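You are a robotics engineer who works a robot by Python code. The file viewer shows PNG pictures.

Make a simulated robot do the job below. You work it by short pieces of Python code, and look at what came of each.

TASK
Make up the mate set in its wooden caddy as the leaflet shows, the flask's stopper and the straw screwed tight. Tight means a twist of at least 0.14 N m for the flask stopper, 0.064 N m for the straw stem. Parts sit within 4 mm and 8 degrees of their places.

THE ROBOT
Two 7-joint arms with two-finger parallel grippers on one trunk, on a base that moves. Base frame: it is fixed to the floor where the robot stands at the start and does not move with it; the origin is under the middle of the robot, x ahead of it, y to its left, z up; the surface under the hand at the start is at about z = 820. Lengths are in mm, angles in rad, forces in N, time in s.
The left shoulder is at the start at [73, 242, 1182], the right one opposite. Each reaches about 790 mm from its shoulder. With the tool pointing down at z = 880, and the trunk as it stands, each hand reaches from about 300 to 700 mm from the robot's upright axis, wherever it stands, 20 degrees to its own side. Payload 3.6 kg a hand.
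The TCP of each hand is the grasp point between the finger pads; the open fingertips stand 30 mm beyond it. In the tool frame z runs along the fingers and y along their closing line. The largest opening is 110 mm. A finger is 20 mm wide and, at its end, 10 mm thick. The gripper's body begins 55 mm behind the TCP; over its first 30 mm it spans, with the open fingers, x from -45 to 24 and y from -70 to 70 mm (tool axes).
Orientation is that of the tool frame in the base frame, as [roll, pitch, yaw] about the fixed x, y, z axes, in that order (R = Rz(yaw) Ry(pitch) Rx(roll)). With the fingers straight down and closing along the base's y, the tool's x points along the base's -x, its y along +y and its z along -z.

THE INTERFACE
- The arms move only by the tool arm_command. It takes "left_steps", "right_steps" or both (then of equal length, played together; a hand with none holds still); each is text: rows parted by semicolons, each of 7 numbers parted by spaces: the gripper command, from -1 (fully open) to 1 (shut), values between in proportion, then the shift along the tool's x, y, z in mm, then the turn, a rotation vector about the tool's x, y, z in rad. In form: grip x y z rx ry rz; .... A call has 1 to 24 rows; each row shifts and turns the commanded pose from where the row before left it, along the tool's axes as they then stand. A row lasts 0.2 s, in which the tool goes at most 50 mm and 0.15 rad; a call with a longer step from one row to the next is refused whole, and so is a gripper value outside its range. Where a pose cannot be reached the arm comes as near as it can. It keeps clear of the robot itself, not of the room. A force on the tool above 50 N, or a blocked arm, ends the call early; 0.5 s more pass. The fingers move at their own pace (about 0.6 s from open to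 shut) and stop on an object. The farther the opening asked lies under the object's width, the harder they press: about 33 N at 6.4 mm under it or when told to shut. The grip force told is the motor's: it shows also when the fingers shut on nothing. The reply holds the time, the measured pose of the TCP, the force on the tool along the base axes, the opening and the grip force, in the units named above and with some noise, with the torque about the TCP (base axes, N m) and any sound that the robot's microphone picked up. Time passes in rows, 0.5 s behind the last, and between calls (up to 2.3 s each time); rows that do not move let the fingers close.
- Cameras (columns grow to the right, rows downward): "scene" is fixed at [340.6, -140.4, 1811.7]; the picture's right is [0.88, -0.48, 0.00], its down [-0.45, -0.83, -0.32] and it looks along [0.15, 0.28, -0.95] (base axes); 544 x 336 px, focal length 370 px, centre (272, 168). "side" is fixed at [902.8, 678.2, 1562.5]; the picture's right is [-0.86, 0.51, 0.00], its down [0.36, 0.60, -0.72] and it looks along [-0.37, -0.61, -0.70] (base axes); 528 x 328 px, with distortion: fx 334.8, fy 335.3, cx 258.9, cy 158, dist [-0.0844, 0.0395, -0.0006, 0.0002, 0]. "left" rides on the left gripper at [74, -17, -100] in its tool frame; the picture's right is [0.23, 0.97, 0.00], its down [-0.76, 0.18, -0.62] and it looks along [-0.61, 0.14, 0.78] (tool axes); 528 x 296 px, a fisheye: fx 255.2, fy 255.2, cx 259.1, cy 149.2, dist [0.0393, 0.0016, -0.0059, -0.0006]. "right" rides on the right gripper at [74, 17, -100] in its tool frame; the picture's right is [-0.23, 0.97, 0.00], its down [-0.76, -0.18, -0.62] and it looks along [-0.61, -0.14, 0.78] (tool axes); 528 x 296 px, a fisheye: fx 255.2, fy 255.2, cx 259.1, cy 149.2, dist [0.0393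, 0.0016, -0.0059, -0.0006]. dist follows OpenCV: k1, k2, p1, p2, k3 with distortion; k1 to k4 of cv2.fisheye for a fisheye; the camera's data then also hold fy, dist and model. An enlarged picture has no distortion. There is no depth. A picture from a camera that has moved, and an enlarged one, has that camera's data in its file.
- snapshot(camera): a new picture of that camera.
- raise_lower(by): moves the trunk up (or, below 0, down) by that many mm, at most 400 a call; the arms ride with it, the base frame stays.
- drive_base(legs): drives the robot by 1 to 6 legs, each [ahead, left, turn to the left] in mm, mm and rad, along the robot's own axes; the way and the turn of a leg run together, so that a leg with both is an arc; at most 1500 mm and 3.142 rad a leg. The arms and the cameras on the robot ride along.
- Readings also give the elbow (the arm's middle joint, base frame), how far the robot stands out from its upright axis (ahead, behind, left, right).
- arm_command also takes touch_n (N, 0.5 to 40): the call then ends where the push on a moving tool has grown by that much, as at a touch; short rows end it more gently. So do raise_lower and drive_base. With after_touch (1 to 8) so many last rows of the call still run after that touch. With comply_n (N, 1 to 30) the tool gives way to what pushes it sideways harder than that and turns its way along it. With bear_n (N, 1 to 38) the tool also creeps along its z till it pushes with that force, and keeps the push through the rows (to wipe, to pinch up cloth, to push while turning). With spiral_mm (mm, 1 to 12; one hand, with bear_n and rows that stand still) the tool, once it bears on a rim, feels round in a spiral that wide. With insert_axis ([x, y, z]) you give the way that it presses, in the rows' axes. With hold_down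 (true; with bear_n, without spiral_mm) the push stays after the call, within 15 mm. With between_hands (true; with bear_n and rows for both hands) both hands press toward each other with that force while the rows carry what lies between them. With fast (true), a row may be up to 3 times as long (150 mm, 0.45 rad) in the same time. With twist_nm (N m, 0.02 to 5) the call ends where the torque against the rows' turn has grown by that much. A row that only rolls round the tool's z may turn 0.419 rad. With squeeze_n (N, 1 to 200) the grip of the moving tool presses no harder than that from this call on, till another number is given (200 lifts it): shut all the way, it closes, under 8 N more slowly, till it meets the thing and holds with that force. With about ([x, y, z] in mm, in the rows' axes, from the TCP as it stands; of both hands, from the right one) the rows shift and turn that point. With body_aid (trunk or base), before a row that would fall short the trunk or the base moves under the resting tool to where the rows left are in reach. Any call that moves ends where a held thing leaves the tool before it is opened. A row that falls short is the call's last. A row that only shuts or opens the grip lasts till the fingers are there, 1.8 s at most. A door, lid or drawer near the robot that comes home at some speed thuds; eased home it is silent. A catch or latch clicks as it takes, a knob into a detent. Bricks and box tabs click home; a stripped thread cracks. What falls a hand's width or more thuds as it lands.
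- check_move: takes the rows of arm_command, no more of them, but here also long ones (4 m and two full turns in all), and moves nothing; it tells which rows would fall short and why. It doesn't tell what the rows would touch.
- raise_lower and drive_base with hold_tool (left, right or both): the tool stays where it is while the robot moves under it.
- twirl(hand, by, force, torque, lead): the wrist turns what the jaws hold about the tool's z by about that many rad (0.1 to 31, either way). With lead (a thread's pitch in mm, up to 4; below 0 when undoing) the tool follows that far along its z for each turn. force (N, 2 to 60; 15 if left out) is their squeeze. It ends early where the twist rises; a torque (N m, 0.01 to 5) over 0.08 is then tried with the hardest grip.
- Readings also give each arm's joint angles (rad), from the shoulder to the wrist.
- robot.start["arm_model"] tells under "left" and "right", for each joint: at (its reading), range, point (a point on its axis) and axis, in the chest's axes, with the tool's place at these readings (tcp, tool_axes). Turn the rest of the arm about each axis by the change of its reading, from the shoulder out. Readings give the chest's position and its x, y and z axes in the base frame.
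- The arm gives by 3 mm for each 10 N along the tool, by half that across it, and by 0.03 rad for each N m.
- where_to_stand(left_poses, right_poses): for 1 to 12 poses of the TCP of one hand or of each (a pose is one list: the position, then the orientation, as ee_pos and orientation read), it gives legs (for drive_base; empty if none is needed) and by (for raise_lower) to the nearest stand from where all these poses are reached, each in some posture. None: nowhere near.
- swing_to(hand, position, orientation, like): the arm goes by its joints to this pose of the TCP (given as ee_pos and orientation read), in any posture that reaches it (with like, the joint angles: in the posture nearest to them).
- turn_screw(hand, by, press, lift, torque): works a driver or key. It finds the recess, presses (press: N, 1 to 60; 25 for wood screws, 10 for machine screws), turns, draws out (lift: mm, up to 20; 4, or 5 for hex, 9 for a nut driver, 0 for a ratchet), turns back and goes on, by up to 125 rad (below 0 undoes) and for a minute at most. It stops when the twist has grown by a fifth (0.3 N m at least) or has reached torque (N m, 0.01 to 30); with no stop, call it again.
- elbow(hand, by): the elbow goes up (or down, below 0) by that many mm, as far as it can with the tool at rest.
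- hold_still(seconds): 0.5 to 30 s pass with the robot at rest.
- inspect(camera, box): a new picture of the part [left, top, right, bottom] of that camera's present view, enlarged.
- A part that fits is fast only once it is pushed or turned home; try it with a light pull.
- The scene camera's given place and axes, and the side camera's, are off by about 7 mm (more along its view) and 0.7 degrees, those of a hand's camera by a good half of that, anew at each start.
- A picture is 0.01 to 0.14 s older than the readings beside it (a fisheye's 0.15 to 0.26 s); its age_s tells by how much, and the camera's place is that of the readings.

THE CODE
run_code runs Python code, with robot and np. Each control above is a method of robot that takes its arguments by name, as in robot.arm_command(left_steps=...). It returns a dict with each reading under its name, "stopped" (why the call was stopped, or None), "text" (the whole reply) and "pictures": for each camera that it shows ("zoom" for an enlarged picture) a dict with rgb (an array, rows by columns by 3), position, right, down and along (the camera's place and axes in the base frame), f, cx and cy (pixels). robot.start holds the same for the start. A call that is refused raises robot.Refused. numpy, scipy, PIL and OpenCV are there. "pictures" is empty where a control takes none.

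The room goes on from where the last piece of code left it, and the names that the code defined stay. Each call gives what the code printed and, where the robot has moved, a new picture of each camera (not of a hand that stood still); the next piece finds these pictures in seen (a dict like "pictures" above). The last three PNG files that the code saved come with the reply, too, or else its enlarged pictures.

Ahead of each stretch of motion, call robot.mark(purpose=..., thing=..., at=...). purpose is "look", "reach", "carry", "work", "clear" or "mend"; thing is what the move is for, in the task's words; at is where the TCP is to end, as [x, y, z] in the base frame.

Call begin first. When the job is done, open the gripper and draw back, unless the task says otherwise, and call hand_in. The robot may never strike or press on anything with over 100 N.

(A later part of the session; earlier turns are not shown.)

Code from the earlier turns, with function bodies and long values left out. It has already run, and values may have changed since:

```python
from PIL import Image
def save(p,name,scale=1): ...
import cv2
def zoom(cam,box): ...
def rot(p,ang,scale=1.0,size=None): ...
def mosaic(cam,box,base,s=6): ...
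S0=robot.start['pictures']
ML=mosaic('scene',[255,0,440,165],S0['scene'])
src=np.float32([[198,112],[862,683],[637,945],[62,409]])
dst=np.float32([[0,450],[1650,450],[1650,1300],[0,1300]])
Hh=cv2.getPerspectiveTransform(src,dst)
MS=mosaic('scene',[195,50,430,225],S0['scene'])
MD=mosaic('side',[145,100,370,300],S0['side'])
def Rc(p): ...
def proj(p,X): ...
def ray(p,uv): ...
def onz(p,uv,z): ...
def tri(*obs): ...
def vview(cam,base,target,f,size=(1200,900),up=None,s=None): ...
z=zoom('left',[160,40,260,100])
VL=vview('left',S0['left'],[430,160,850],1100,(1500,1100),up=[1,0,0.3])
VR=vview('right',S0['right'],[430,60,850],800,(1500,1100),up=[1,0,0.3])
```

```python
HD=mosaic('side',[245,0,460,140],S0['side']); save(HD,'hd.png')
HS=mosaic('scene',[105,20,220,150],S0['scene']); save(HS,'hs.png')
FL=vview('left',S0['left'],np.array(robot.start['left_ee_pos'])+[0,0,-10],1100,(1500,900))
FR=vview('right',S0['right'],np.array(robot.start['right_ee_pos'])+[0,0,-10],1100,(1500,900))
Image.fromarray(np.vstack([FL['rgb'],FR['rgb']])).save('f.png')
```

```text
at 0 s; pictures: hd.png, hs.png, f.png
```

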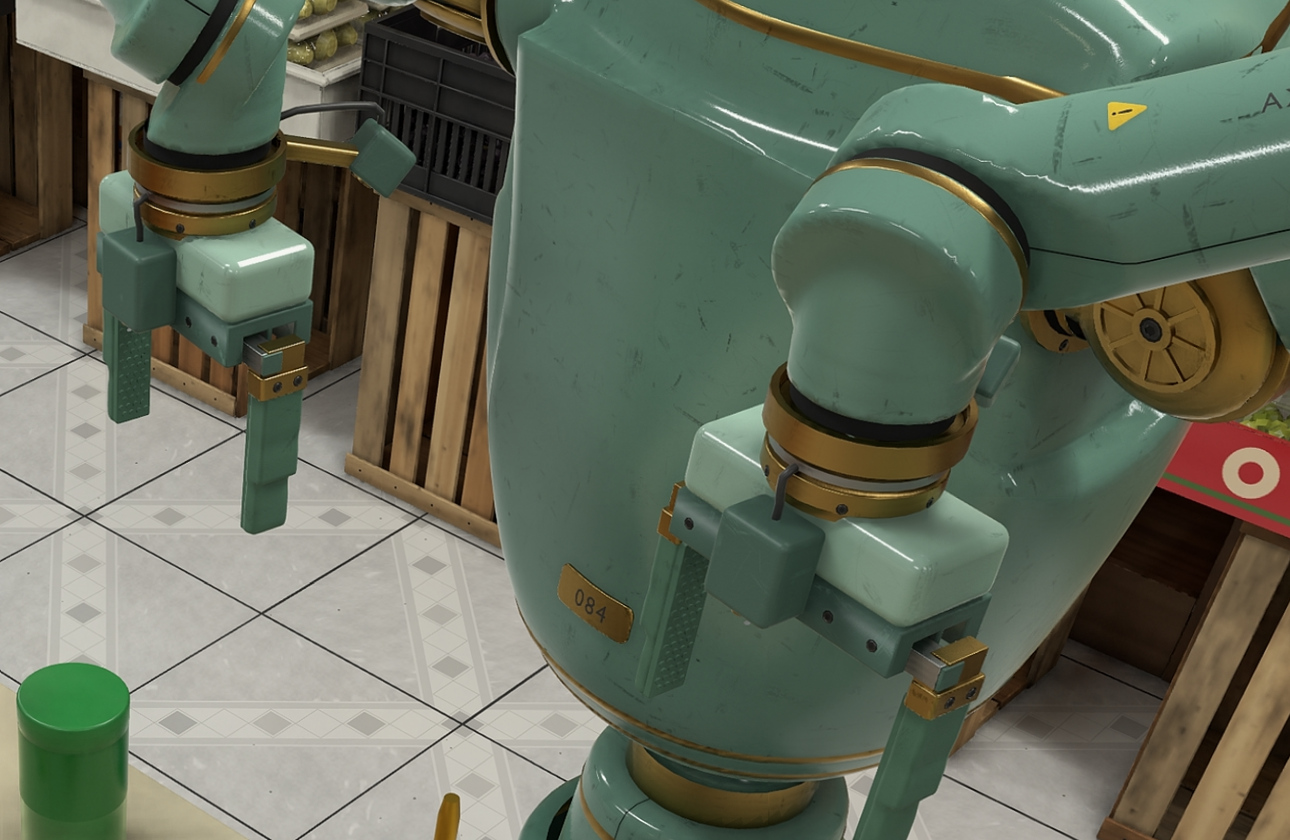

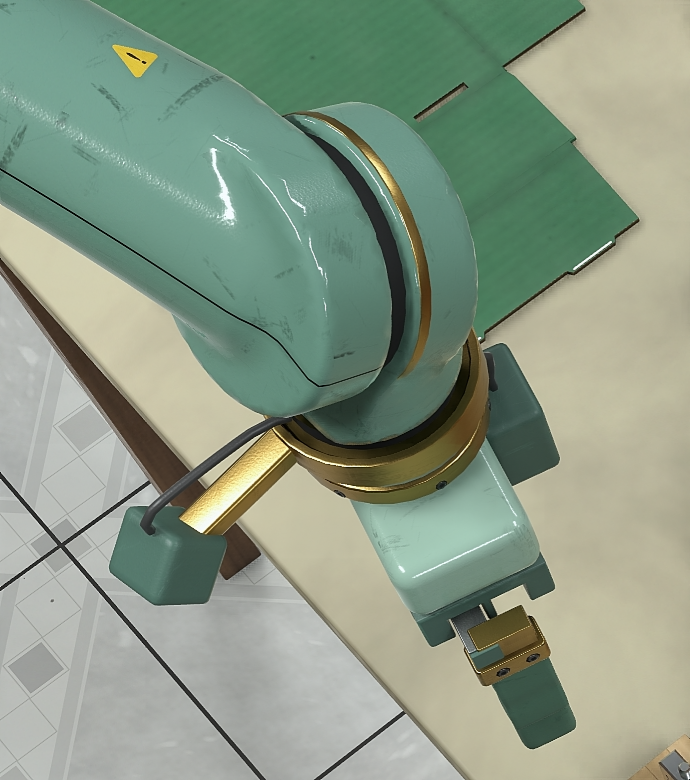

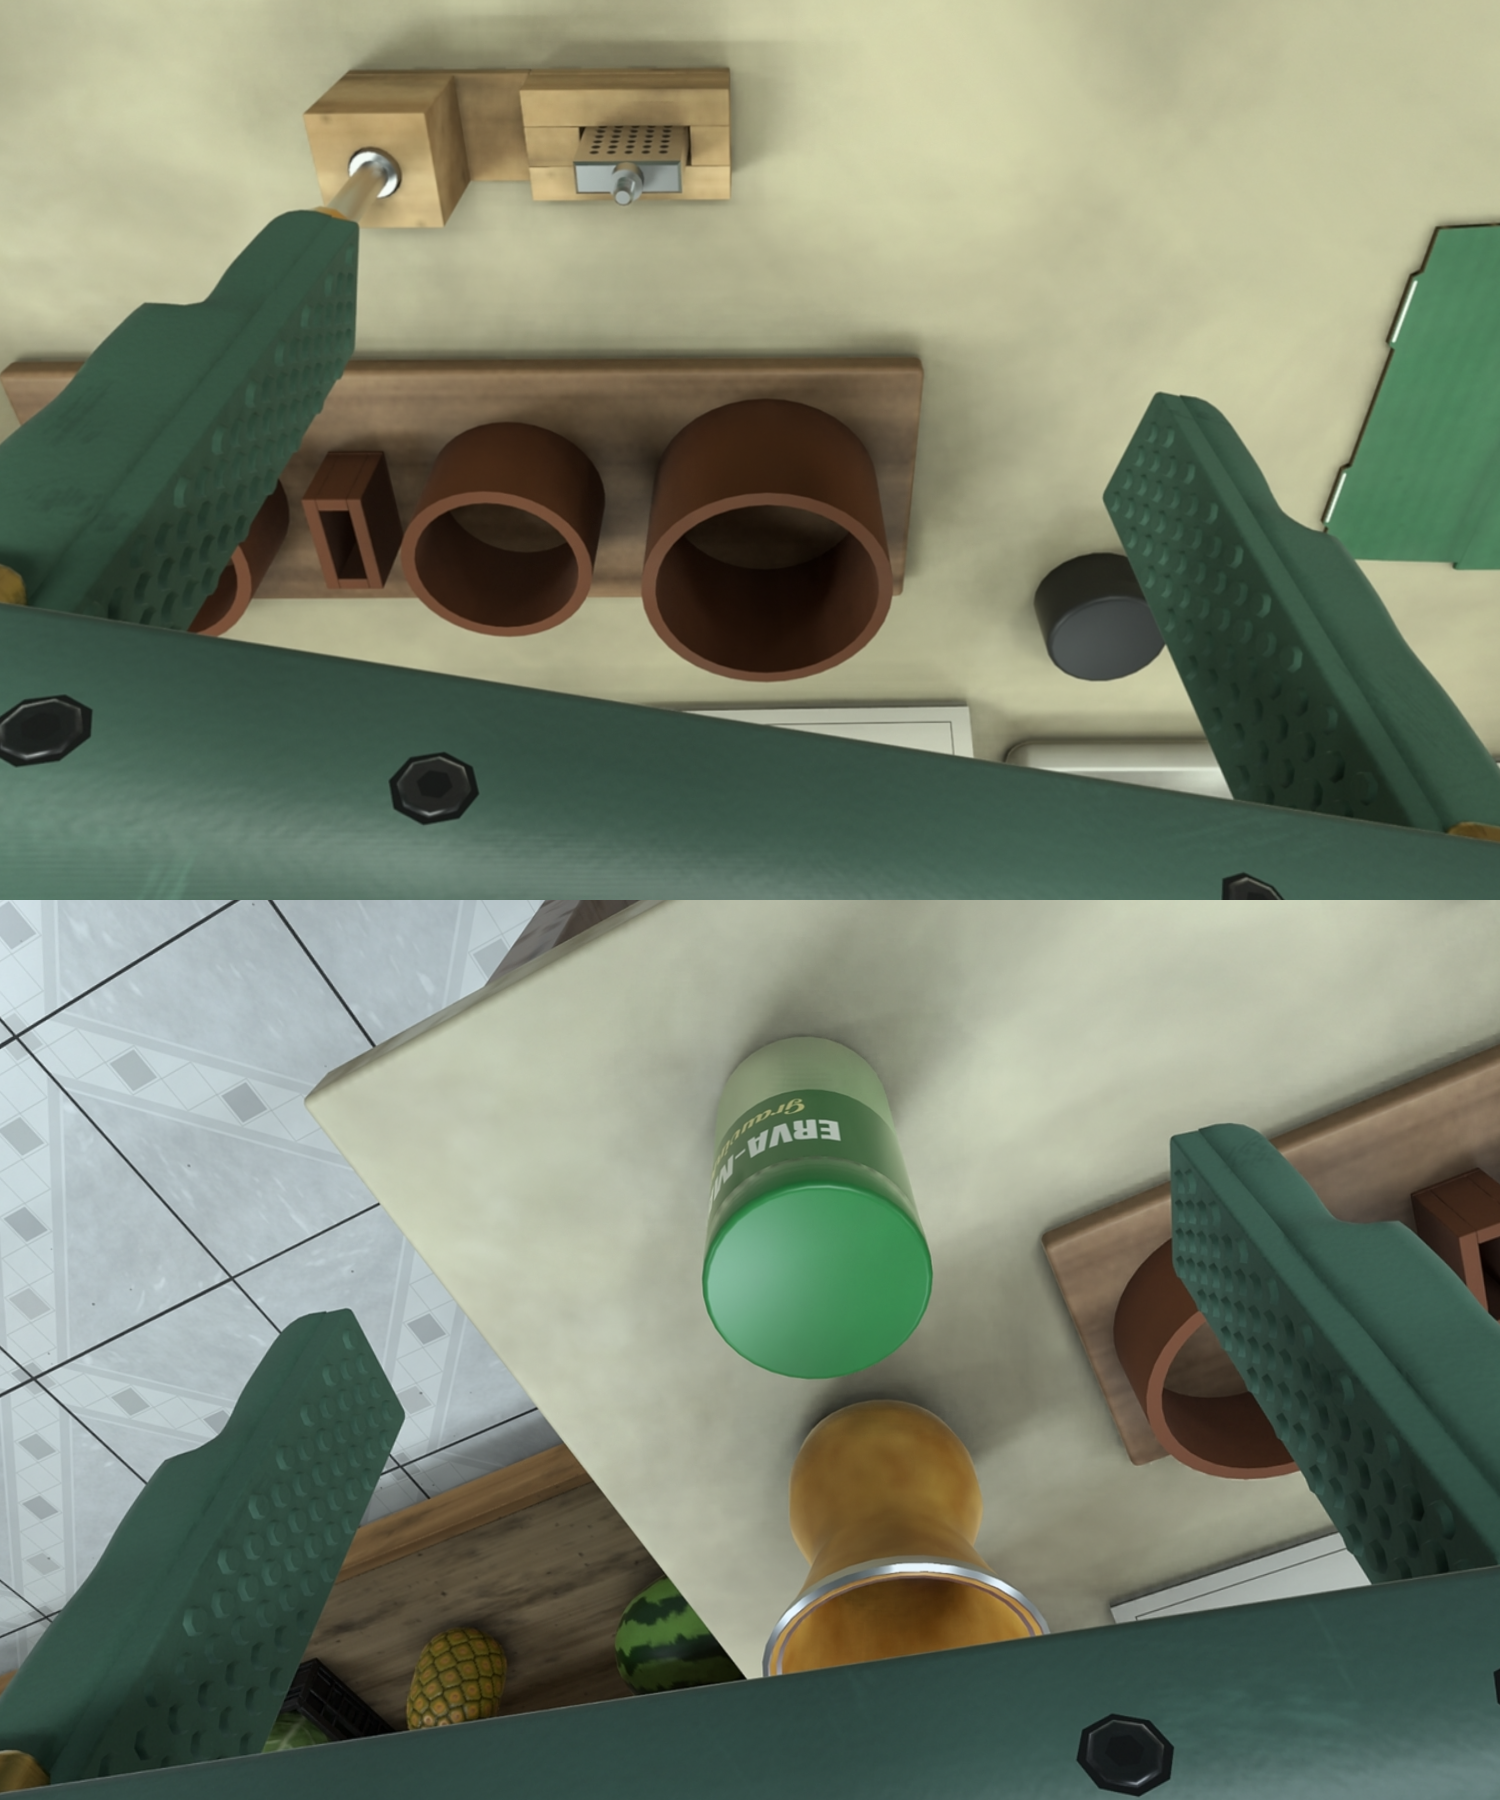

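```python
from scipy.spatial.transform import Rotation as Rot, Slerp
from scipy.optimize import least_squares
from scipy.ndimage import map_coordinates, gaussian_filter
np.set_printoptions(precision=2,suppress=True,linewidth=160)
def RR(o): return Rot.from_euler('xyz',o).as_matrix()
def pose(r,h): return np.array(r[h+'_ee_pos'],float),RR(r[h+'_orientation'])
P={};PR={};OBS=[]
def par(n,v,sig=None):
    P[n]=np.atleast_1d(np.array(v,float))
    if sig is not None: PR[n]=(P[n].copy(),np.ones_like(P[n])*sig)
for c in ['scene','side']: par('cam_'+c,np.zeros(6),np.array([4,4,7,8,8,8.]))
for c in ['left','right']: par('cam_'+c,np.zeros(6),np.array([2.3,2.3,4,5,5,5.]))
def tag(v,cam,base,tid):
    v['cam']=cam;v['B']=Rc(base);v['tid']=None
    if cam in('left','right'):
        v['tid']='n_%s_%s'%(cam,tid)
        if v['tid'] not in P: par(v['tid'],np.zeros(6),np.array([.4,.4,.4,1.5,1.5,1.5]))
    return v
def cor(v,Q=None):
    Q=Q or P
    e=Q['cam_'+v['cam']].copy()
    if v['tid']: e=e+Q[v['tid']]
    B=v['B'];Rw=cv2.Rodrigues(B.T@e[3:]*1e-3)[0]
    d=dict(v);d['position']=v['position']+B.T@e[:3]
    for k in('right','down','along'): d[k]=Rw@v[k]
    return d
V={}
for n,v,c in [('MS',MS,'scene'),('ML',ML,'scene'),('HS',HS,'scene'),('MD',MD,'side'),('HD',HD,'side'),('VL',VL,'left'),('FL',FL,'left'),('VR',VR,'right'),('FR',FR,'right')]:
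    V[n]=tag(v,c,S0[c],0)
def addpt(name,sig=1.5,**o):
    if name not in P: par(name,tri(*[(cor(V[k]),uv) for k,uv in o.items()])[0])
    for k,uv in o.items():
        OBS.append(dict(name=name,view=k,fn=(lambda Q,c,uv=uv,name=name,sig=sig:(proj(c,Q[name])[0]-uv)/sig)))
def solve(verbose=True,thr=2.0,only=None):
    names=list(P) if only is None else only
    x0=np.concatenate([P[n] for n in names]);ix=np.cumsum([0]+[len(P[n]) for n in names])
    def un(x):
        Q=dict(P);Q.update({n:x[ix[i]:ix[i+1]] for i,n in enumerate(names)});return Q
    def res(x,split=False):
        Q=un(x);C={k:cor(V[k],Q) for k in {o['view'] for o in OBS} if k}
        r=[np.atleast_1d(o['fn'](Q,C.get(o['view']))) for o in OBS]
        if split: return r
        r=np.concatenate(r); r=np.sign(r)*np.sqrt(2*4*(np.sqrt(1+r*r/4)-1)+1e-18)
        return np.concatenate([r]+[(Q[n]-m)/s for n,(m,s) in PR.items()]+[(x-x0)*1e-4])
    s=least_squares(res,x0,method='lm',diff_step=None,max_nfev=len(x0)*15)
    P.update({k:v.copy() for k,v in un(s.x).items()})
    sd=np.sqrt(np.diag(np.linalg.pinv(s.jac.T@s.jac)));global SD;SD={n:sd[ix[i]:ix[i+1]] for i,n in enumerate(names)}
    if verbose:
        print('cost',round(s.cost,1),'n',len(s.fun)-2*len(x0))
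        for o,r in zip(OBS,res(s.x,True)):
            if np.sqrt(np.mean(r**2))>thr: print('  bad',o['name'],o['view'],r[:4],np.sqrt(np.mean(r**2)).round(1))
def show(*ns):
    for n in ns: print(n,P[n],'+-',SD.get(n))
addpt('slFL',MS=(580,541),MD=(726,546),VL=(654,173),VR=(521,246))
addpt('slFR',MS=(611,571),MD=(696,523),VL=(707,171))
addpt('slNR',MS=(541,628),MD=(764,476),VL=(736,259))
addpt('slNL',MS=(510,598),MD=(795,497),VL=(683,262),VR=(528,319))
addpt('sbNL',MS=(205,719),MD=(1070,399),VL=(668,634),VR=(446,623))
addpt('sbNR',MS=(261,775),VL=(769,612),VR=(521,606))
addpt('sbFR',MS=(318,728),MD=(967,397),VR=(515,529))
addpt('sbFL',MD=(1020,435),VL=(640,536))
addpt('fbFL',MS=(146,554),MD=(1168,570),VL=(360,613))
addpt('fbNL',MS=(88,601),MD=(1217,526),VL=(379,717),VR=(308,668))
addpt('fbNR',MS=(178,696),MD=(1108,454),VL=(585,672),VR=(427,641))
addpt('fbFR',MD=(1059,492),VL=(560,576),VR=(426,572))
addpt('tabc',sig=3,MD=(600,85),VL=(1474,597),VR=(1417,556))
addpt('lfBL',sig=2,MS=(406,110),MD=(988,1135),VR=(190,251),FL=(968,707))
addpt('lfBR',sig=2,MS=(1003,666),VR=(817,35))
addpt('stemtop',sig=2,MS=(235,620),MD=(1052,196),VR=(254,467))
addpt('filtop',MS=(146,588),MD=(1155,450),VL=(471,594),VR=(296,601))
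addpt('cdNL',sig=3,MS=(172,376),MD=(1199,770),VL=(93,463),VR=(219,504))
addpt('cdFR',sig=3,MS=(830,724),MD=(479,479),VR=(785,161))
addpt('cdNR',sig=3,VL=(986,346),VR=(826,341))
addpt('lfTR',sig=3,ML=(1072,483),MD=(-130,290)) if False else None
# fingertip corners (tool frame); nominal (+-10,+-55,30)
par('tip',[9.5,29.5],np.array([.7,.7]))
def addtool(view,hand,r,sx,sy,uv,sig=3):
    v=V[view]; cp=np.array([74,-17 if hand=='left' else 17,-100.]);p,R=pose(r,hand);w=r[hand+'_width']/2
    OBS.append(dict(name='tip',view=view,fn=lambda Q,c:(proj(c,p+R@np.array([sx*Q['tip'][0],sy*w,Q['tip'][1]]))[0]-uv)/sig))
for h,v in(('left',FL),('right',FR)):
    p,R=pose(robot.start,h)
    print(h,R.T@(v['position']-p),[proj(v,p+R@np.array([sx*10,sy*55,30]))[0] for sy in(-1,1) for sx in(1,-1)])
solve();show(*P)
```

```text
left [  74.07  -17.66 -100.6 ] [array([342.17, 212.11]), array([338.14, 347.99]), array([1152.83,  386.25]), array([1094.46,  498.37])]
right [  73.39   17.4  -101.35] [array([348.26, 384.92]), array([405.62, 497.69]), array([1157.88,  214.96]), array([1161.55,  350.9 ])]
cost 23.1 n 70
cam_scene [ 0.38  1.09 -4.28  2.57  1.97  1.58] +- [3.16 3.06 4.3  3.4  3.53 3.37]
cam_side [ 0.89  2.29  1.48  2.49  1.84 -0.78] +- [3.15 3.35 4.92 3.9  3.5  3.98]
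cam_left [-1.25  0.35 -3.88 -2.5  -1.01  1.17] +- [1.84 1.82 2.53 3.81 3.58 3.29]
cam_right [ 1.37 -0.49  2.28  0.47 -0.26 -0.87] +- [1.85 1.77 2.56 3.74 3.52 3.24]
n_left_0 [-0.04  0.01 -0.04 -0.23 -0.09  0.11] +- [0.4  0.4  0.4  1.47 1.47 1.46]
n_right_0 [ 0.04 -0.01  0.02  0.04 -0.02 -0.08] +- [0.4  0.4  0.4  1.47 1.47 1.46]
slFL [584.42 186.53 865.52] +- [2.72 2.08 3.28]
slFR [589.02 166.21 865.12] +- [2.74 2.09 3.31]
slNR [546.82 157.38 864.74] +- [2.62 2.05 3.32]
slNL [542.17 177.18 865.22] +- [2.6  2.04 3.29]
sbNL [392.52 191.59 865.82] +- [2.31 1.97 3.35]
sbNR [401.46 156.96 864.64] +- [2.32 1.96 3.35]
sbFR [435.19 164.65 865.48] +- [2.38 2.   3.39]
sbFL [427.63 198.35 864.27] +- [2.39 2.02 3.42]
fbFL [406.6  285.72 843.27] +- [2.4  2.17 3.5 ]
fbNL [371.75 277.73 845.24] +- [2.34 2.14 3.5 ]
fbNR [386.88 215.19 845.02] +- [2.34 2.03 3.49]
fbFR [420.83 222.75 844.24] +- [2.4  2.05 3.46]
tabc [ 436.79 -201.22  818.77] +- [2.8  3.54 4.66]
lfBL [634.07 452.09 828.34] +- [3.02 2.83 3.58]
lfBR [738.55  48.95 824.57] +- [3.97 2.51 4.52]
stemtop [414.64 177.92 991.82] +- [2.16 1.89 2.79]
filtop [395.86 252.59 887.14] +- [2.29 2.02 3.21]
cdNL [460.84 371.28 832.36] +- [2.61 2.52 3.62]
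cdFR [649.87  62.03 829.96] +- [3.18 2.39 3.79]
cdNR [542.2   35.24 830.82] +- [3.34 2.42 4.45]
tip [ 9.5 29.5] +- [0.7 0.7]
at 0 s; pictures: none, as the robot has not moved
```

```python
def edge(v,p,n,w=6):
    if 'g' not in v: v['g']=np.stack([gaussian_filter(np.sqrt(v['rgb'][...,i].astype(np.float32)+4),0.9) for i in range(3)],-1)
    ts=np.arange(-w,w+.01,.25);t=np.array([-n[1],n[0]])
    H,W=v['rgb'].shape[:2]
    if not(w+2<p[0]<W-w-2 and w+2<p[1]<H-w-2): return None
    pr=0
    for s in(-1.5,0,1.5):
        q=p+ts[:,None]*n+s*t-0.5
        pr=pr+np.stack([map_coordinates(v['g'][...,i],[q[:,1],q[:,0]],order=1) for i in range(3)],1)/3
    g=gaussian_filter(np.linalg.norm(np.gradient(pr,axis=0),axis=1)*4,2)
    i=g.argmax()
    if i<2 or i>len(g)-3 or g[i]<0.12: return None
    return p+ts[i]*n
def cpts(x,y,z,r,a): return np.stack([x+r*np.cos(a),y+r*np.sin(a),z+0*a],1)
def cres(c,uv,x,y,z,r):
    K=np.array([[c['f'],0,c['cx']],[0,c['f'],c['cy']],[0,0,1]]);M=K@Rc(c)
    Hi=np.linalg.inv(np.stack([M[:,0]*r,M[:,1]*r,M@(np.array([x,y,z])-c['position'])],1))
    C=Hi.T@np.diag([1,1,-1.])@Hi
    h=np.c_[uv,np.ones(len(uv))];l=h@C
    return (l*h).sum(1)/(2*np.hypot(l[:,0],l[:,1]))
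def rm(name,view=None):
    OBS[:]=[o for o in OBS if not(o['name']==name and(view is None or o['view']==view))]
def addcirc(name,view,g,arc=(0,360),w=7,n=60,sig=2.0,off=(0,0),tol=1.2):
    """g(Q)->x,y,z,r ; arc in degrees measured from the direction toward the camera"""
    v=V[view];c=cor(v);x,y,z,r=g(P);x+=off[0];y+=off[1]
    a0=np.arctan2(c['position'][1]-y,c['position'][0]-x);a=a0+np.radians(np.linspace(*arc,n))
    for ww in(w,3):
        q=proj(c,cpts(x,y,z,r,a));q2=proj(c,cpts(x,y,z,r,a+1e-3));t=q2-q;t/=np.linalg.norm(t,axis=1)[:,None]
        uv=np.array([e for e in(edge(v,p,np.array([tt[1],-tt[0]]),ww) for p,tt in zip(q,t)) if e is not None])
        best=None;rg=np.random.default_rng(0)
        r0=cres(c,uv,x,y,z,r);J=np.stack([cres(c,uv,x+.1,y,z,r)-r0,cres(c,uv,x,y+.1,z,r)-r0,cres(c,uv,x,y,z,r+.1)-r0],1)*10
        for _ in range(150):
            i=rg.choice(len(uv),4,replace=False);d=np.linalg.lstsq(J[i],-r0[i],rcond=None)[0]
            sc=np.minimum((r0+J@d)**2,tol**2).sum()+0.02*d@d
            if best is None or sc<best[0]: best=(sc,d)
        d=best[1];ok=np.abs(r0+J@d)<tol*1.3;x+=d[0];y+=d[1];r+=d[2]
    uv=uv[ok];rm(name,view)
    OBS.append(dict(name=name,view=view,uv=uv,fn=lambda Q,c:cres(c,uv,*g(Q))/sig))
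    print(name,view,len(uv),np.round([x,y,z,r],1))
def addsil(name,view,g,zs,w=7,sig=2.0,sides=(1,-1),n=15):
    v=V[view];c=cor(v);x,y,r=g(P);d=c['position'][:2]-[x,y];D=np.linalg.norm(d);a0=np.arctan2(d[1],d[0]);U=[];Sg=[]
    for s in sides:
        a=a0+s*np.arccos(r/D);X=np.array([[x+r*np.cos(a),y+r*np.sin(a),z] for z in np.linspace(*zs,n)])
        q=proj(c,X);t=q[-1]-q[0];t/=np.linalg.norm(t);nn=np.array([t[1],-t[0]])
        e=[(edge(v,p,nn,w),p) for p in q];e=[(a_,(a_-p)@nn) for a_,p in e if a_ is not None]
        m=np.median([b for _,b in e]);e=[a_ for a_,b in e if abs(b-m)<1.5];U+=e;Sg+=[s]*len(e);print(name,view,s,len(e),round(m,1),end=' | ')
    print();U=np.array(U);Sg=np.array(Sg);rm(name,view)
    def fn(Q,c):
        x,y,r=g(Q);dd=np.c_[(U[:,0]-c['cx'])/c['f'],(U[:,1]-c['cy'])/c['f'],np.ones(len(U))]@Rc(c)
        hn=np.hypot(dd[:,0],dd[:,1]);o=np.array([x,y])-c['position'][:2]
        dist=(dd[:,0]*o[1]-dd[:,1]*o[0])/hn
        return (dist*Sg-r)*c['f']/(np.linalg.norm(o)/hn)/sig
    OBS.append(dict(name=name,view=view,uv=U,fn=fn))
def draw(view,name,box=None,scale=1,circ=(),pts=(),lines=()):
    v=V[view] if isinstance(view,str) else view;c=cor(v);im=v['rgb'];x0=y0=0
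    if box: x0,y0,x1,y1=box;im=im[y0:y1,x0:x1]
    im=cv2.resize(im,None,fx=scale,fy=scale,interpolation=cv2.INTER_CUBIC).copy()
    T=lambda q:np.round(((np.array(q)-[x0,y0])*scale-0.5)*16).astype(np.int32)
    for o in OBS:
        if isinstance(view,str) and o['view']==view and 'uv' in o:
            for q in o['uv']: cv2.circle(im,tuple(T(q).tolist()),16,(0,255,255),-1,cv2.LINE_AA,4)
    for k in circ: cv2.polylines(im,[T(proj(c,cpts(*k,np.linspace(0,2*np.pi,90))))],True,(255,0,255),1,cv2.LINE_AA,4)
    for k in lines: cv2.polylines(im,[T(proj(c,k))],False,(255,0,255),1,cv2.LINE_AA,4)
    for k in pts: cv2.circle(im,tuple(T(proj(c,k)[0]).tolist()),40,(255,0,255),1,cv2.LINE_AA,4)
    if name: Image.fromarray(im).save(name)
    return im
def ctri(**o): return tri(*[(cor(V[k]),uv) for k,uv in o.items()])
a=ctri(MS=(330,325),MD=(1027,681))[0];par('rb',[*a,45.5,40])
a=ctri(MS=(473,484),MD=(845,568))[0];par('rm',[*a,35,29.5])
a=ctri(MS=(678,694),MD=(631,415))[0];par('rg',[*a,43,37.5])
for n in('rb','rm','rg'):
    for vw in(['MS','MD','VL','VR'] if n!='rg' else['MS','MD']):
        addcirc(n+'o',vw,lambda Q,n=n:Q[n][[0,1,2,3]],w=5)
        addcirc(n+'i',vw,lambda Q,n=n:Q[n][[0,1,2,4]],w=5)
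solve();show('rb','rm','rg',*[k for k in P if k[:3]=='cam'])
print(ctri(MD=(673,95),VL=(1335,354),VR=(1004,332)))
print(ctri(MS=(1278,601),MD=(133,105)),ctri(MS=(956,880),MD=(411,190)),ctri(MS=(245,100),MD=(1210,1085),VR=(83,348)))
```

```text
rbo MS 59 [528.8 328.2 892.   45.1]
rbi MS 60 [528.8 328.2 892.   40. ]
rbo MD 58 [527.6 327.1 892.   44.9]
rbi MD 60 [527.5 327.1 892.   39.8]
rbo VL 57 [529.2 327.4 892.   45. ]
rbi VL 60 [529.3 327.4 892.   39.9]
rbo VR 55 [528.7 328.8 892.   45. ]
rbi VR 60 [528.8 328.9 892.   39.9]
rmo MS 60 [551.9 231.1 876.9  35.1]
rmi MS 60 [552.  231.1 876.9  30. ]
rmo MD 59 [551.1 230.5 876.9  35. ]
rmi MD 60 [551.1 230.5 876.9  29.8]
rmo VL 58 [552.8 230.5 876.9  35.1]
rmi VL 60 [552.9 230.5 876.9  30. ]
rmo VR 59 [552.3 231.8 876.9  35. ]
rmi VR 60 [552.4 231.9 876.9  29.8]
rgo MS 58 [584.1  98.6 872.   43.1]
rgi MS 60 [584.1  98.6 872.   38. ]
rgo MD 58 [582.9  96.9 872.   43. ]
rgi MD 60 [582.9  96.8 872.   37.9]
cost 32.8 n 1236
rb [528.56 327.13 892.37  44.9   39.8 ] +- [2.14 1.97 2.77 0.24 0.22]
rm [552.08 230.43 877.4   35.    29.85] +- [2.18 1.79 2.83 0.2  0.17]
rg [584.24  97.85 873.85  42.92  37.86] +- [2.31 1.75 2.87 0.25 0.22]
cam_scene [-0.62 -0.8  -3.5   0.46  3.69 -1.33] +- [2.93 2.74 4.04 2.75 2.95 2.84]
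cam_side [0.11 2.39 0.85 2.76 1.95 0.77] +- [2.79 2.88 4.53 2.43 2.54 2.96]
cam_left [-1.61  0.77 -3.92 -0.75 -0.48 -0.25] +- [1.76 1.7  2.31 2.56 2.86 2.67]
cam_right [ 0.87 -1.19  2.21 -2.35 -1.02 -1.01] +- [1.77 1.68 2.37 2.73 2.67 2.7 ]
(array([479.6, -40.7, 930.9]), [0.2, 1.2, 1.4])
(array([ 754.7,  -20.8, 1044.7]), [0.1, 0.1]) (array([628.4, -40.8, 930.6]), [0.2, 0.2]) (array([558.7, 484.8, 846.5]), [0.9, 0.7, 1.6])
at 0 s; pictures: none, as the robot has not moved
```

```python
par('fl',[754.7,-20.8,1044.7,36.5,15.5]);par('tin',[479.6,-40.7,930,27.5,27.]);par('st',[558.7,484.8,848,25]);par('gd',[628.4,-40.8,930.6,46])
for vw in('MS','MD'):
    addcirc('flm',vw,lambda Q:Q['fl'][[0,1,2,4]],w=4)
    addsil('fls',vw,lambda Q:Q['fl'][[0,1,3]],(880,985),w=8)
    addcirc('gdo',vw,lambda Q:Q['gd'],w=7,arc=(70,290))
for vw in('MD','VL','VR'):
    addsil('tins',vw,lambda Q:Q['tin'][[0,1,4]],(835,895),w=8)
for vw in('MS','MD','VR'):
    addsil('sts',vw,lambda Q:Q['st'][[0,1,3]],(826,843),w=6,n=8)
addsil('sts','FL',lambda Q:Q['st'][[0,1,3]],(826,843),w=6,n=8,sides=(1,))
PR['rb']=(np.array([528,327,892,45,40.]),np.array([99,99,9,.1,.3]))
OBS.append(dict(name='level',view=None,fn=lambda Q,c:np.array([Q['rb'][2]-Q['rm'][2]-15,Q['rb'][2]-Q['rg'][2]-20])/1.0))
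solve();show('rb','rm','rg','fl','tin','st','gd',*[k for k in P if k[:3]=='cam'])
x,y=P['fl'][:2];cs=[(x,y,z,P['fl'][3]) for z in(822,950,980,1000)]+[(x,y,1027,19),(x,y,P['fl'][2],19)]
x,y=P['tin'][:2];cs+=[(x,y,z,P['tin'][4]) for z in(822,915,930)]
x,y=P['st'][:2];cs+=[(x,y,z,P['st'][3]) for z in(820,848)]
x,y=P['gd'][:2];cs+=[(x,y,852,35),(x,y,888,27),P['gd']]
draw('MD','a.png',circ=cs);draw('MS','b.png',circ=cs)
```

```text
flm MS 60 [ 755.6  -21.1 1044.7   15.9]
fls MS 1 10 -5.5 | fls MS -1 14 4.5 | 
gdo MS 47 [628.7 -42.6 930.6  45.3]
flm MD 60 [ 754.7  -21.9 1044.7   15.8]
fls MD 1 15 -4.0 | fls MD -1 14 5.5 | 
gdo MD 52 [628.4 -41.8 930.6  46.6]
tins MD 1 9 -3.2 | tins MD -1 8 2.0 | 
tins VL 1 3 -1.2 | tins VL -1 8 3.3 | 
tins VR 1 6 4.0 | tins VR -1 9 5.5 | 
sts MS 1 8 -2.3 | sts MS -1 6 -1.0 | 
sts MD 1 5 1.0 | sts MD -1 4 1.9 | 
sts VR 1 8 -0.7 | sts VR -1 8 0.5 | 
sts FL 1 8 -2.0 | 
cost 59.2 n 1587
rb [529.4  327.7  891.32  45.    39.9 ] +- [1.87 1.66 2.16 0.09 0.1 ]
rm [553.16 230.86 876.24  35.09  29.93] +- [1.86 1.64 2.19 0.1  0.09]
rg [585.62  98.07 872.55  43.04  37.96] +- [1.9  1.67 2.22 0.14 0.13]
fl [ 757.14  -20.72 1044.68   38.73   15.87] +- [2.08 1.88 2.11 0.15 0.09]
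tin [481.19 -39.6  930.    27.5   27.98] +- [    1.96     1.68 10000.   10000.       0.16]
st [560.34 485.91 848.    25.38] +- [    2.08     1.88 10000.       0.17]
gd [629.96 -42.75 929.32  45.81] +- [2.02 1.75 2.26 0.18]
cam_scene [-2.08 -1.76 -4.85 -0.28  5.93 -2.96] +- [2.41 2.25 2.55 1.95 2.15 2.7 ]
cam_side [-1.17  2.49 -1.45  1.38  2.14 -1.06] +- [2.57 2.44 2.45 2.05 2.17 2.31]
cam_left [-2.02  0.54 -3.26 -1.39  1.26 -1.25] +- [1.61 1.64 2.19 2.49 2.66 2.61]
cam_right [ 0.82 -1.37  1.89 -3.69 -2.39 -1.  ] +- [1.6  1.63 2.25 2.54 2.56 2.61]
at 0 s; pictures: a.png, b.png
```

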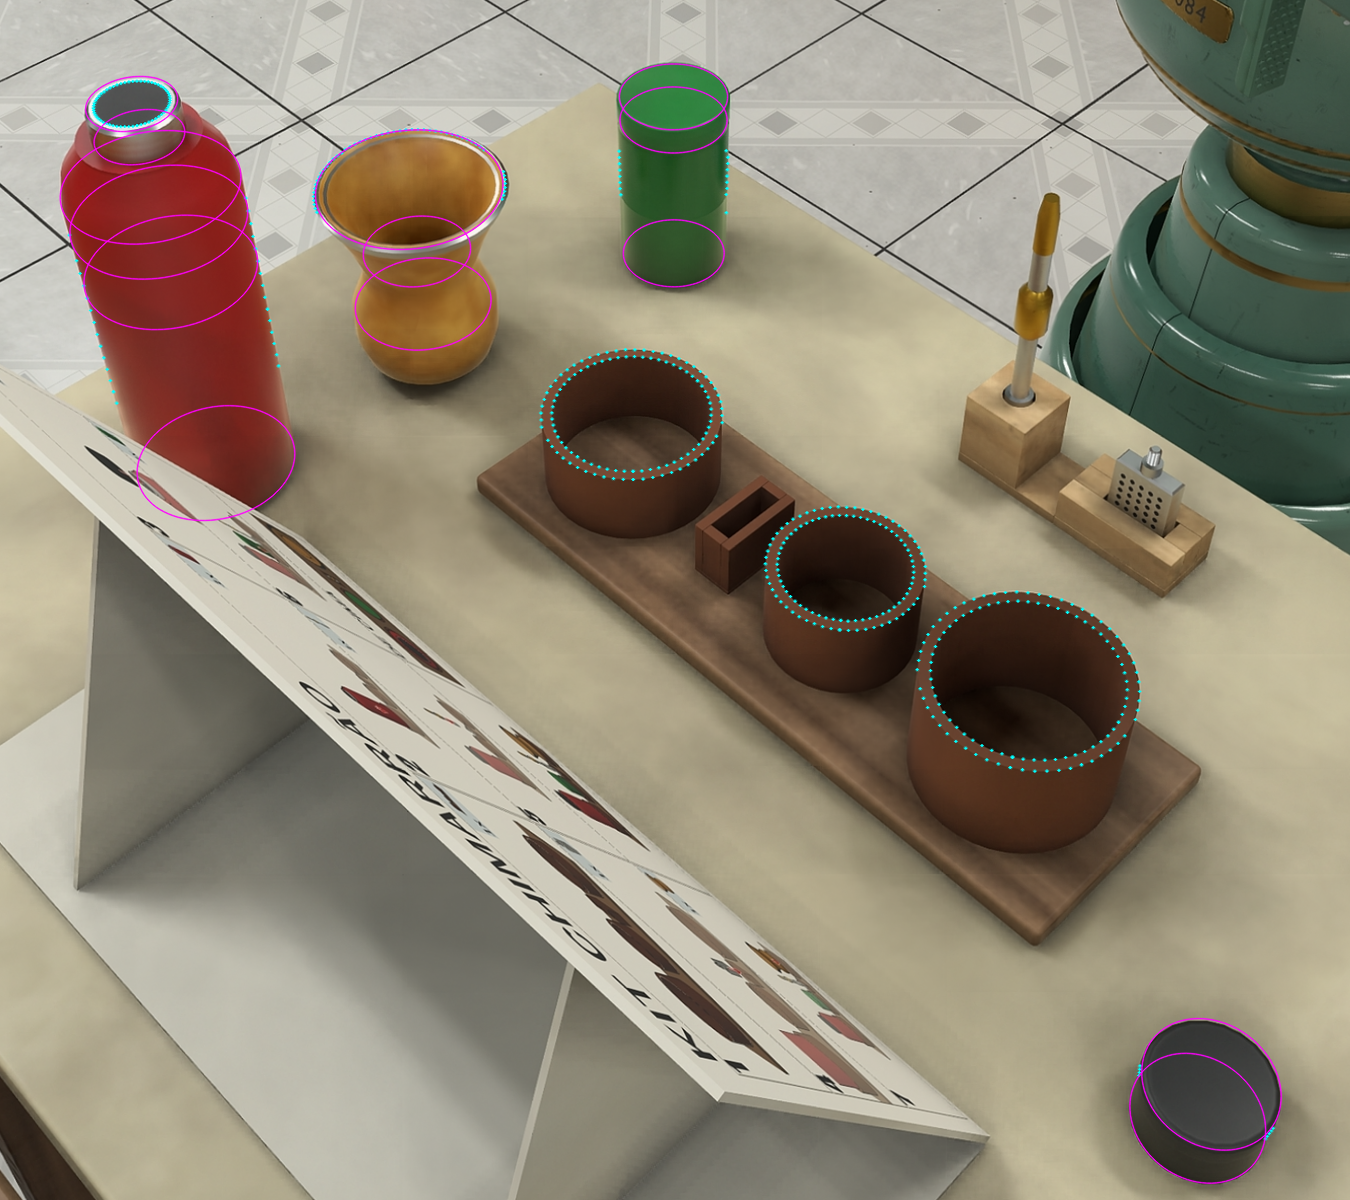

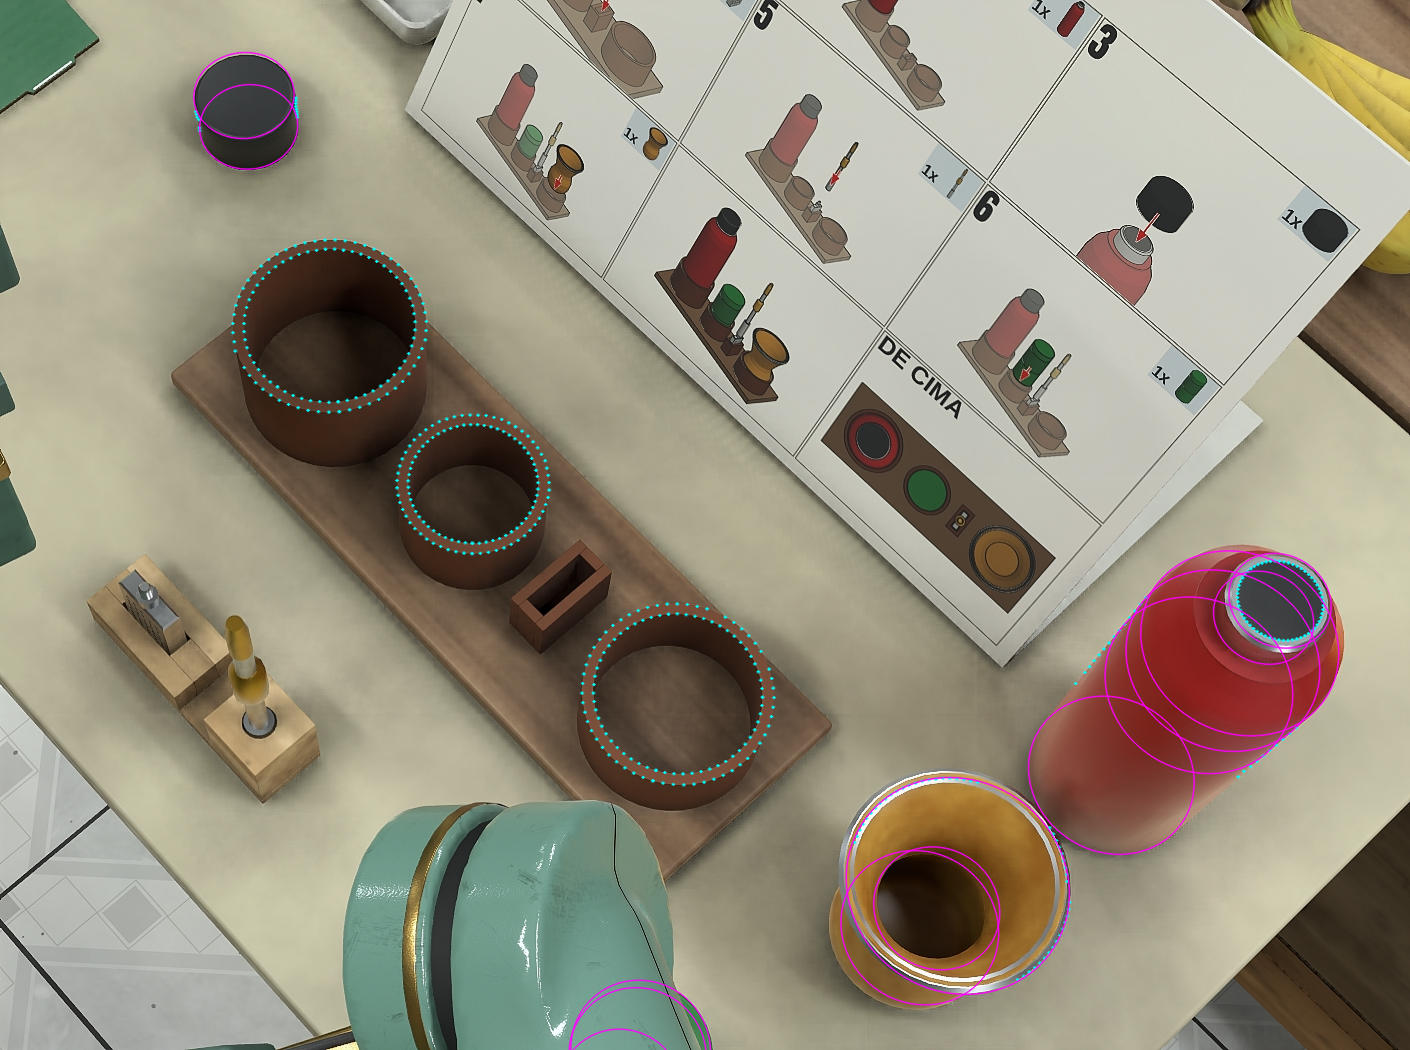

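```python
rm('gdo');P['gd'][:]=[629.5,-40.5,929,47];solve(False)
bl,br=P['lfBL'],P['lfBR'];u=(bl-br);u[2]=0;u/=np.linalg.norm(u)
def onplane(c,uv,p,n):
    o,d=ray(c,uv);return o+d*((p-o)@n)/(d@n)
tl=onplane(cor(MD),(720,1097),bl,u);tr=onplane(cor(ML),(1072,483),br,u)
print(bl,br,tl,tr)
AM=robot.start['arm_model'];last=robot.start
def fk(h,q,r=None):
    r=r or last;m=AM[h];R=np.eye(3);t=np.zeros(3);pts=[];ax=[]
    for i in range(7):
        p=np.array(m['point'][i]);a=np.array(m['axis'][i]);a=a/np.linalg.norm(a)
        pts.append(R@p+t);ax.append(R@a)
        Ri=cv2.Rodrigues(a*(q[i]-m['at'][i]))[0];t=R@(p-Ri@p)+t;R=R@Ri
    C=np.array(r['chest axes']).T;c=np.array(r['chest position'])
    return C@(R@np.array(m['tcp'])+t)+c,C@R@np.array(m['tool_axes']).T,np.array(pts)@C.T+c,np.array(ax)@C.T
def ik(h,p,R,q,it=60):
    q=np.array(q,float);lo,hi=np.array(AM[h]['range']).T
    for _ in range(it):
        pp,Rr,pts,ax=fk(h,q);e=np.r_[p-pp,200*Rot.from_matrix(R@Rr.T).as_rotvec()]
        if np.linalg.norm(e)<.1: break
        J=np.vstack([np.cross(ax,pp-pts).T,200*ax.T])
        Wt=np.clip(np.minimum(q-lo,hi-q)/0.4,0.02,1)
        dq=Wt*(J.T@np.linalg.solve((J*Wt)@J.T+25*np.eye(6),e));dq*=min(1,.3/np.abs(dq).max());q=np.clip(q+dq,lo+.02,hi-.02)
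    return q,np.linalg.norm(e)
for h in('left','right'): print(h,fk(h,last[h+'_joint angles'])[0],fk(h,last[h+'_joint angles'])[2])
def Rside(head,pitch,up=True):
    h,p=np.radians([head,pitch]);z=np.array([np.cos(h)*np.cos(p),np.sin(h)*np.cos(p),-np.sin(p)])
    y=np.array([np.sin(h),-np.cos(h),0])*(1 if up else -1)
    return np.stack([np.cross(y,z),y,z],1)
def Rdown(camdir): return Rside(camdir,90,True)   # tool x (camera side) points to azimuth camdir
def eul(R): return Rot.from_matrix(R).as_euler('xyz').tolist()
def torows(p,R,seq):
    rows=[]
    for g,p1,R1 in seq:
        rows.append([g,*(R.T@(np.array(p1)-p)),*Rot.from_matrix(R.T@R1).as_rotvec()]);p,R=np.array(p1),R1
    return rows
def txt(rows): return '; '.join('%.4f %.3f %.3f %.3f %.5f %.5f %.5f'%tuple(r) for r in rows)
def chk(h,seq):
    r=robot.check_move(**{h+'_steps':txt(torows(*pose(last,h),seq))});print(r['text'])
F=P['fl'][:2];Bc=P['rb'][:2]
for hd0,hd1,pt in[(18,50,15),(18,75,15),(18,70,25)]:
    R0=Rside(hd0,pt);R1=Rside(hd1,pt)
    print(hd0,hd1,pt,robot.where_to_stand(right_poses=[[*F,985,*eul(R0)],[*Bc,1075,*eul(R1)],[*Bc,995,*eul(R1)]])['text'])
```

```text
[635.39 452.63 826.05] [740.63  48.17 824.47] [ 780.5   490.39 1082.47] [ 889.23   86.84 1078.71]
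left [ 346.59  278.86 1084.61] [[  73.61  173.   1182.38]
 [  73.61  241.1  1182.38]
 [  90.16  313.05 1239.92]
 [ 157.02  473.71 1375.14]
 [ 233.19  418.81 1352.36]
 [ 345.91  278.76 1274.6 ]
 [ 346.11  278.72 1219.66]]
right [ 408.78  -42.5  1073.65] [[  73.61 -174.3  1182.42]
 [  73.61 -242.3  1182.42]
 [ 155.26 -275.62 1213.89]
 [ 356.75 -326.11 1287.31]
 [ 392.21 -236.25 1286.  ]
 [ 408.85  -42.34 1263.67]
 [ 408.84  -42.38 1208.66]]
18 50 15 legs: [[75.0, 75.0, 0.0]]
by: 0.0
18 75 15 legs: [[75.0, 75.0, 0.0]]
by: 0.0
18 70 25 legs: [[75.0, 75.0, 0.0]]
by: 0.0
at 0 s; pictures: scene, side
```

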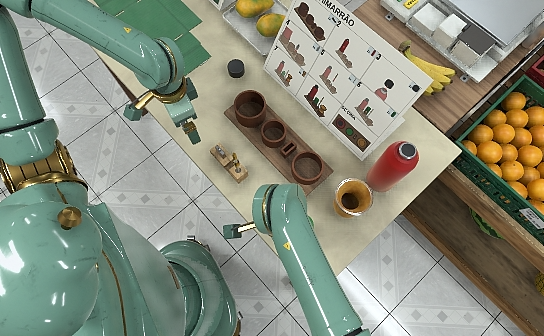

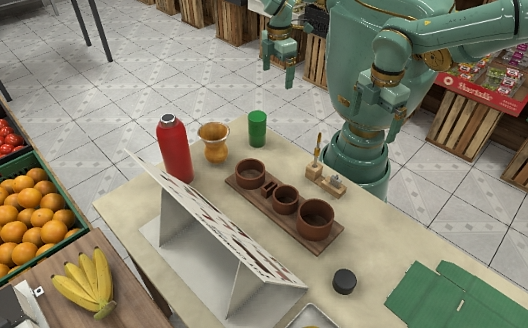

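```python
for hd0,hd1,pt in[(18,50,15),(18,75,15),(18,70,25)]:
    R0=Rside(hd0,pt);R1=Rside(hd1,pt)
    for ps in[[*F,985,*eul(R0)],[*Bc,1075,*eul(R1)],[*Bc,995,*eul(R1)]]:
        print(hd0,hd1,pt,np.round(ps[:3]),robot.where_to_stand(right_poses=[ps])['text'].replace('\n',' '))
def interp(p0,R0,p1,R1,n):
    rv=Rot.from_matrix(R0.T@R1).as_rotvec()
    return [(p0+(np.array(p1)-p0)*k/n,R0@Rot.from_rotvec(rv*k/n).as_matrix()) for k in range(1,n+1)]
R0=Rside(18,15);R1=Rside(70,15)
p,R=pose(last,'right')
Rz=lambda a:Rot.from_rotvec([0,0,a]).as_matrix()
seq=[(-1,[500,-60,1060],Rside(18,55)@Rz(-np.pi/2)),(-1,[650,-55,1015],R0),(-1,[*F,985],R0),(1,[*F,1075],R0),(1,[650,150,1075],Rside(45,15)),(1,[*Bc,1075],R1),(1,[*Bc,997],R1)]
chk('right',seq)
q=np.array(last['right_joint angles'])
for g,p1,R1_ in seq:
    for pp,Rr in interp(p,R,p1,R1_,10): q,e=ik('right',pp,Rr,q)
    p,R=np.array(p1,float),R1_;print(q,round(e,1),fk('right',q)[2][3])
c=cor(V['MS']);print('edge',onz(c,(0,685),820),onz(c,(318,1035),820),P['tabc'])
BS=mosaic('scene',[100,150,300,336],S0['scene'],s=4);save(BS,'bs.png')
BD=mosaic('side',[260,60,460,240],S0['side'],s=4);save(BD,'bd.png')
```

```text
18 50 15 [757. -21. 985.] legs: [] by: -200.0
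18 50 15 [ 529.  328. 1075.] legs: [[75.0, 75.0, 0.0]] by: 0.0
18 50 15 [529. 328. 995.] legs: [[75.0, 75.0, 0.0]] by: 0.0
18 75 15 [757. -21. 985.] legs: [] by: -200.0
18 75 15 [ 529.  328. 1075.] legs: [[75.0, 75.0, 0.0]] by: 0.0
18 75 15 [529. 328. 995.] legs: [[75.0, 75.0, 0.0]] by: 0.0
18 70 25 [757. -21. 985.] legs: [] by: -200.0
18 70 25 [ 529.  328. 1075.] legs: [[75.0, 75.0, 0.0]] by: 0.0
18 70 25 [529. 328. 995.] legs: [[75.0, 75.0, 0.0]] by: 0.0
right hand would fall short: row 2, 3, 4, 5 (row 2: joint 5 at its end (1 is at the shoulder); short by 67.0 mm and 0.716 rad; another posture of the arm reaches the last pose; with body_aid the robot looks for a place from which the rows are in reach)
[ 1.9   0.55 -1.65  2.07 -2.48  1.56 -0.73] 0.0 [ 351.4  -379.29 1229.98]
[ 2.24 -0.04 -2.55  1.76 -2.84  1.04  2.48] 116.2 [ 356.3  -213.91 1314.64]
[ 1.88 -0.09 -2.55  1.02 -2.84  0.61  2.43] 94.3 [ 383.   -198.75 1206.64]
[ 1.96  0.11 -2.25  1.13 -2.84  0.59  1.87] 40.6 [ 381.86 -253.01 1237.8 ]
[ 1.41  0.04 -1.28  1.25 -2.82  0.62  0.56] 0.0 [ 373.7  -227.56 1093.39]
[ 1.59 -0.34 -1.61  0.94 -2.    0.24  0.22] 0.0 [ 356.04 -111.64 1145.56]
[ 1.48 -0.38 -1.75  0.8  -1.64  0.05 -0.06] 2.9 [ 343.13  -99.52 1110.51]
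edge [318.17 267.9  820.  ] [373.97  47.67 820.  ] [ 438.1  -203.98  816.75]
at 0 s; pictures: scene, side, bs.png, bd.png
```

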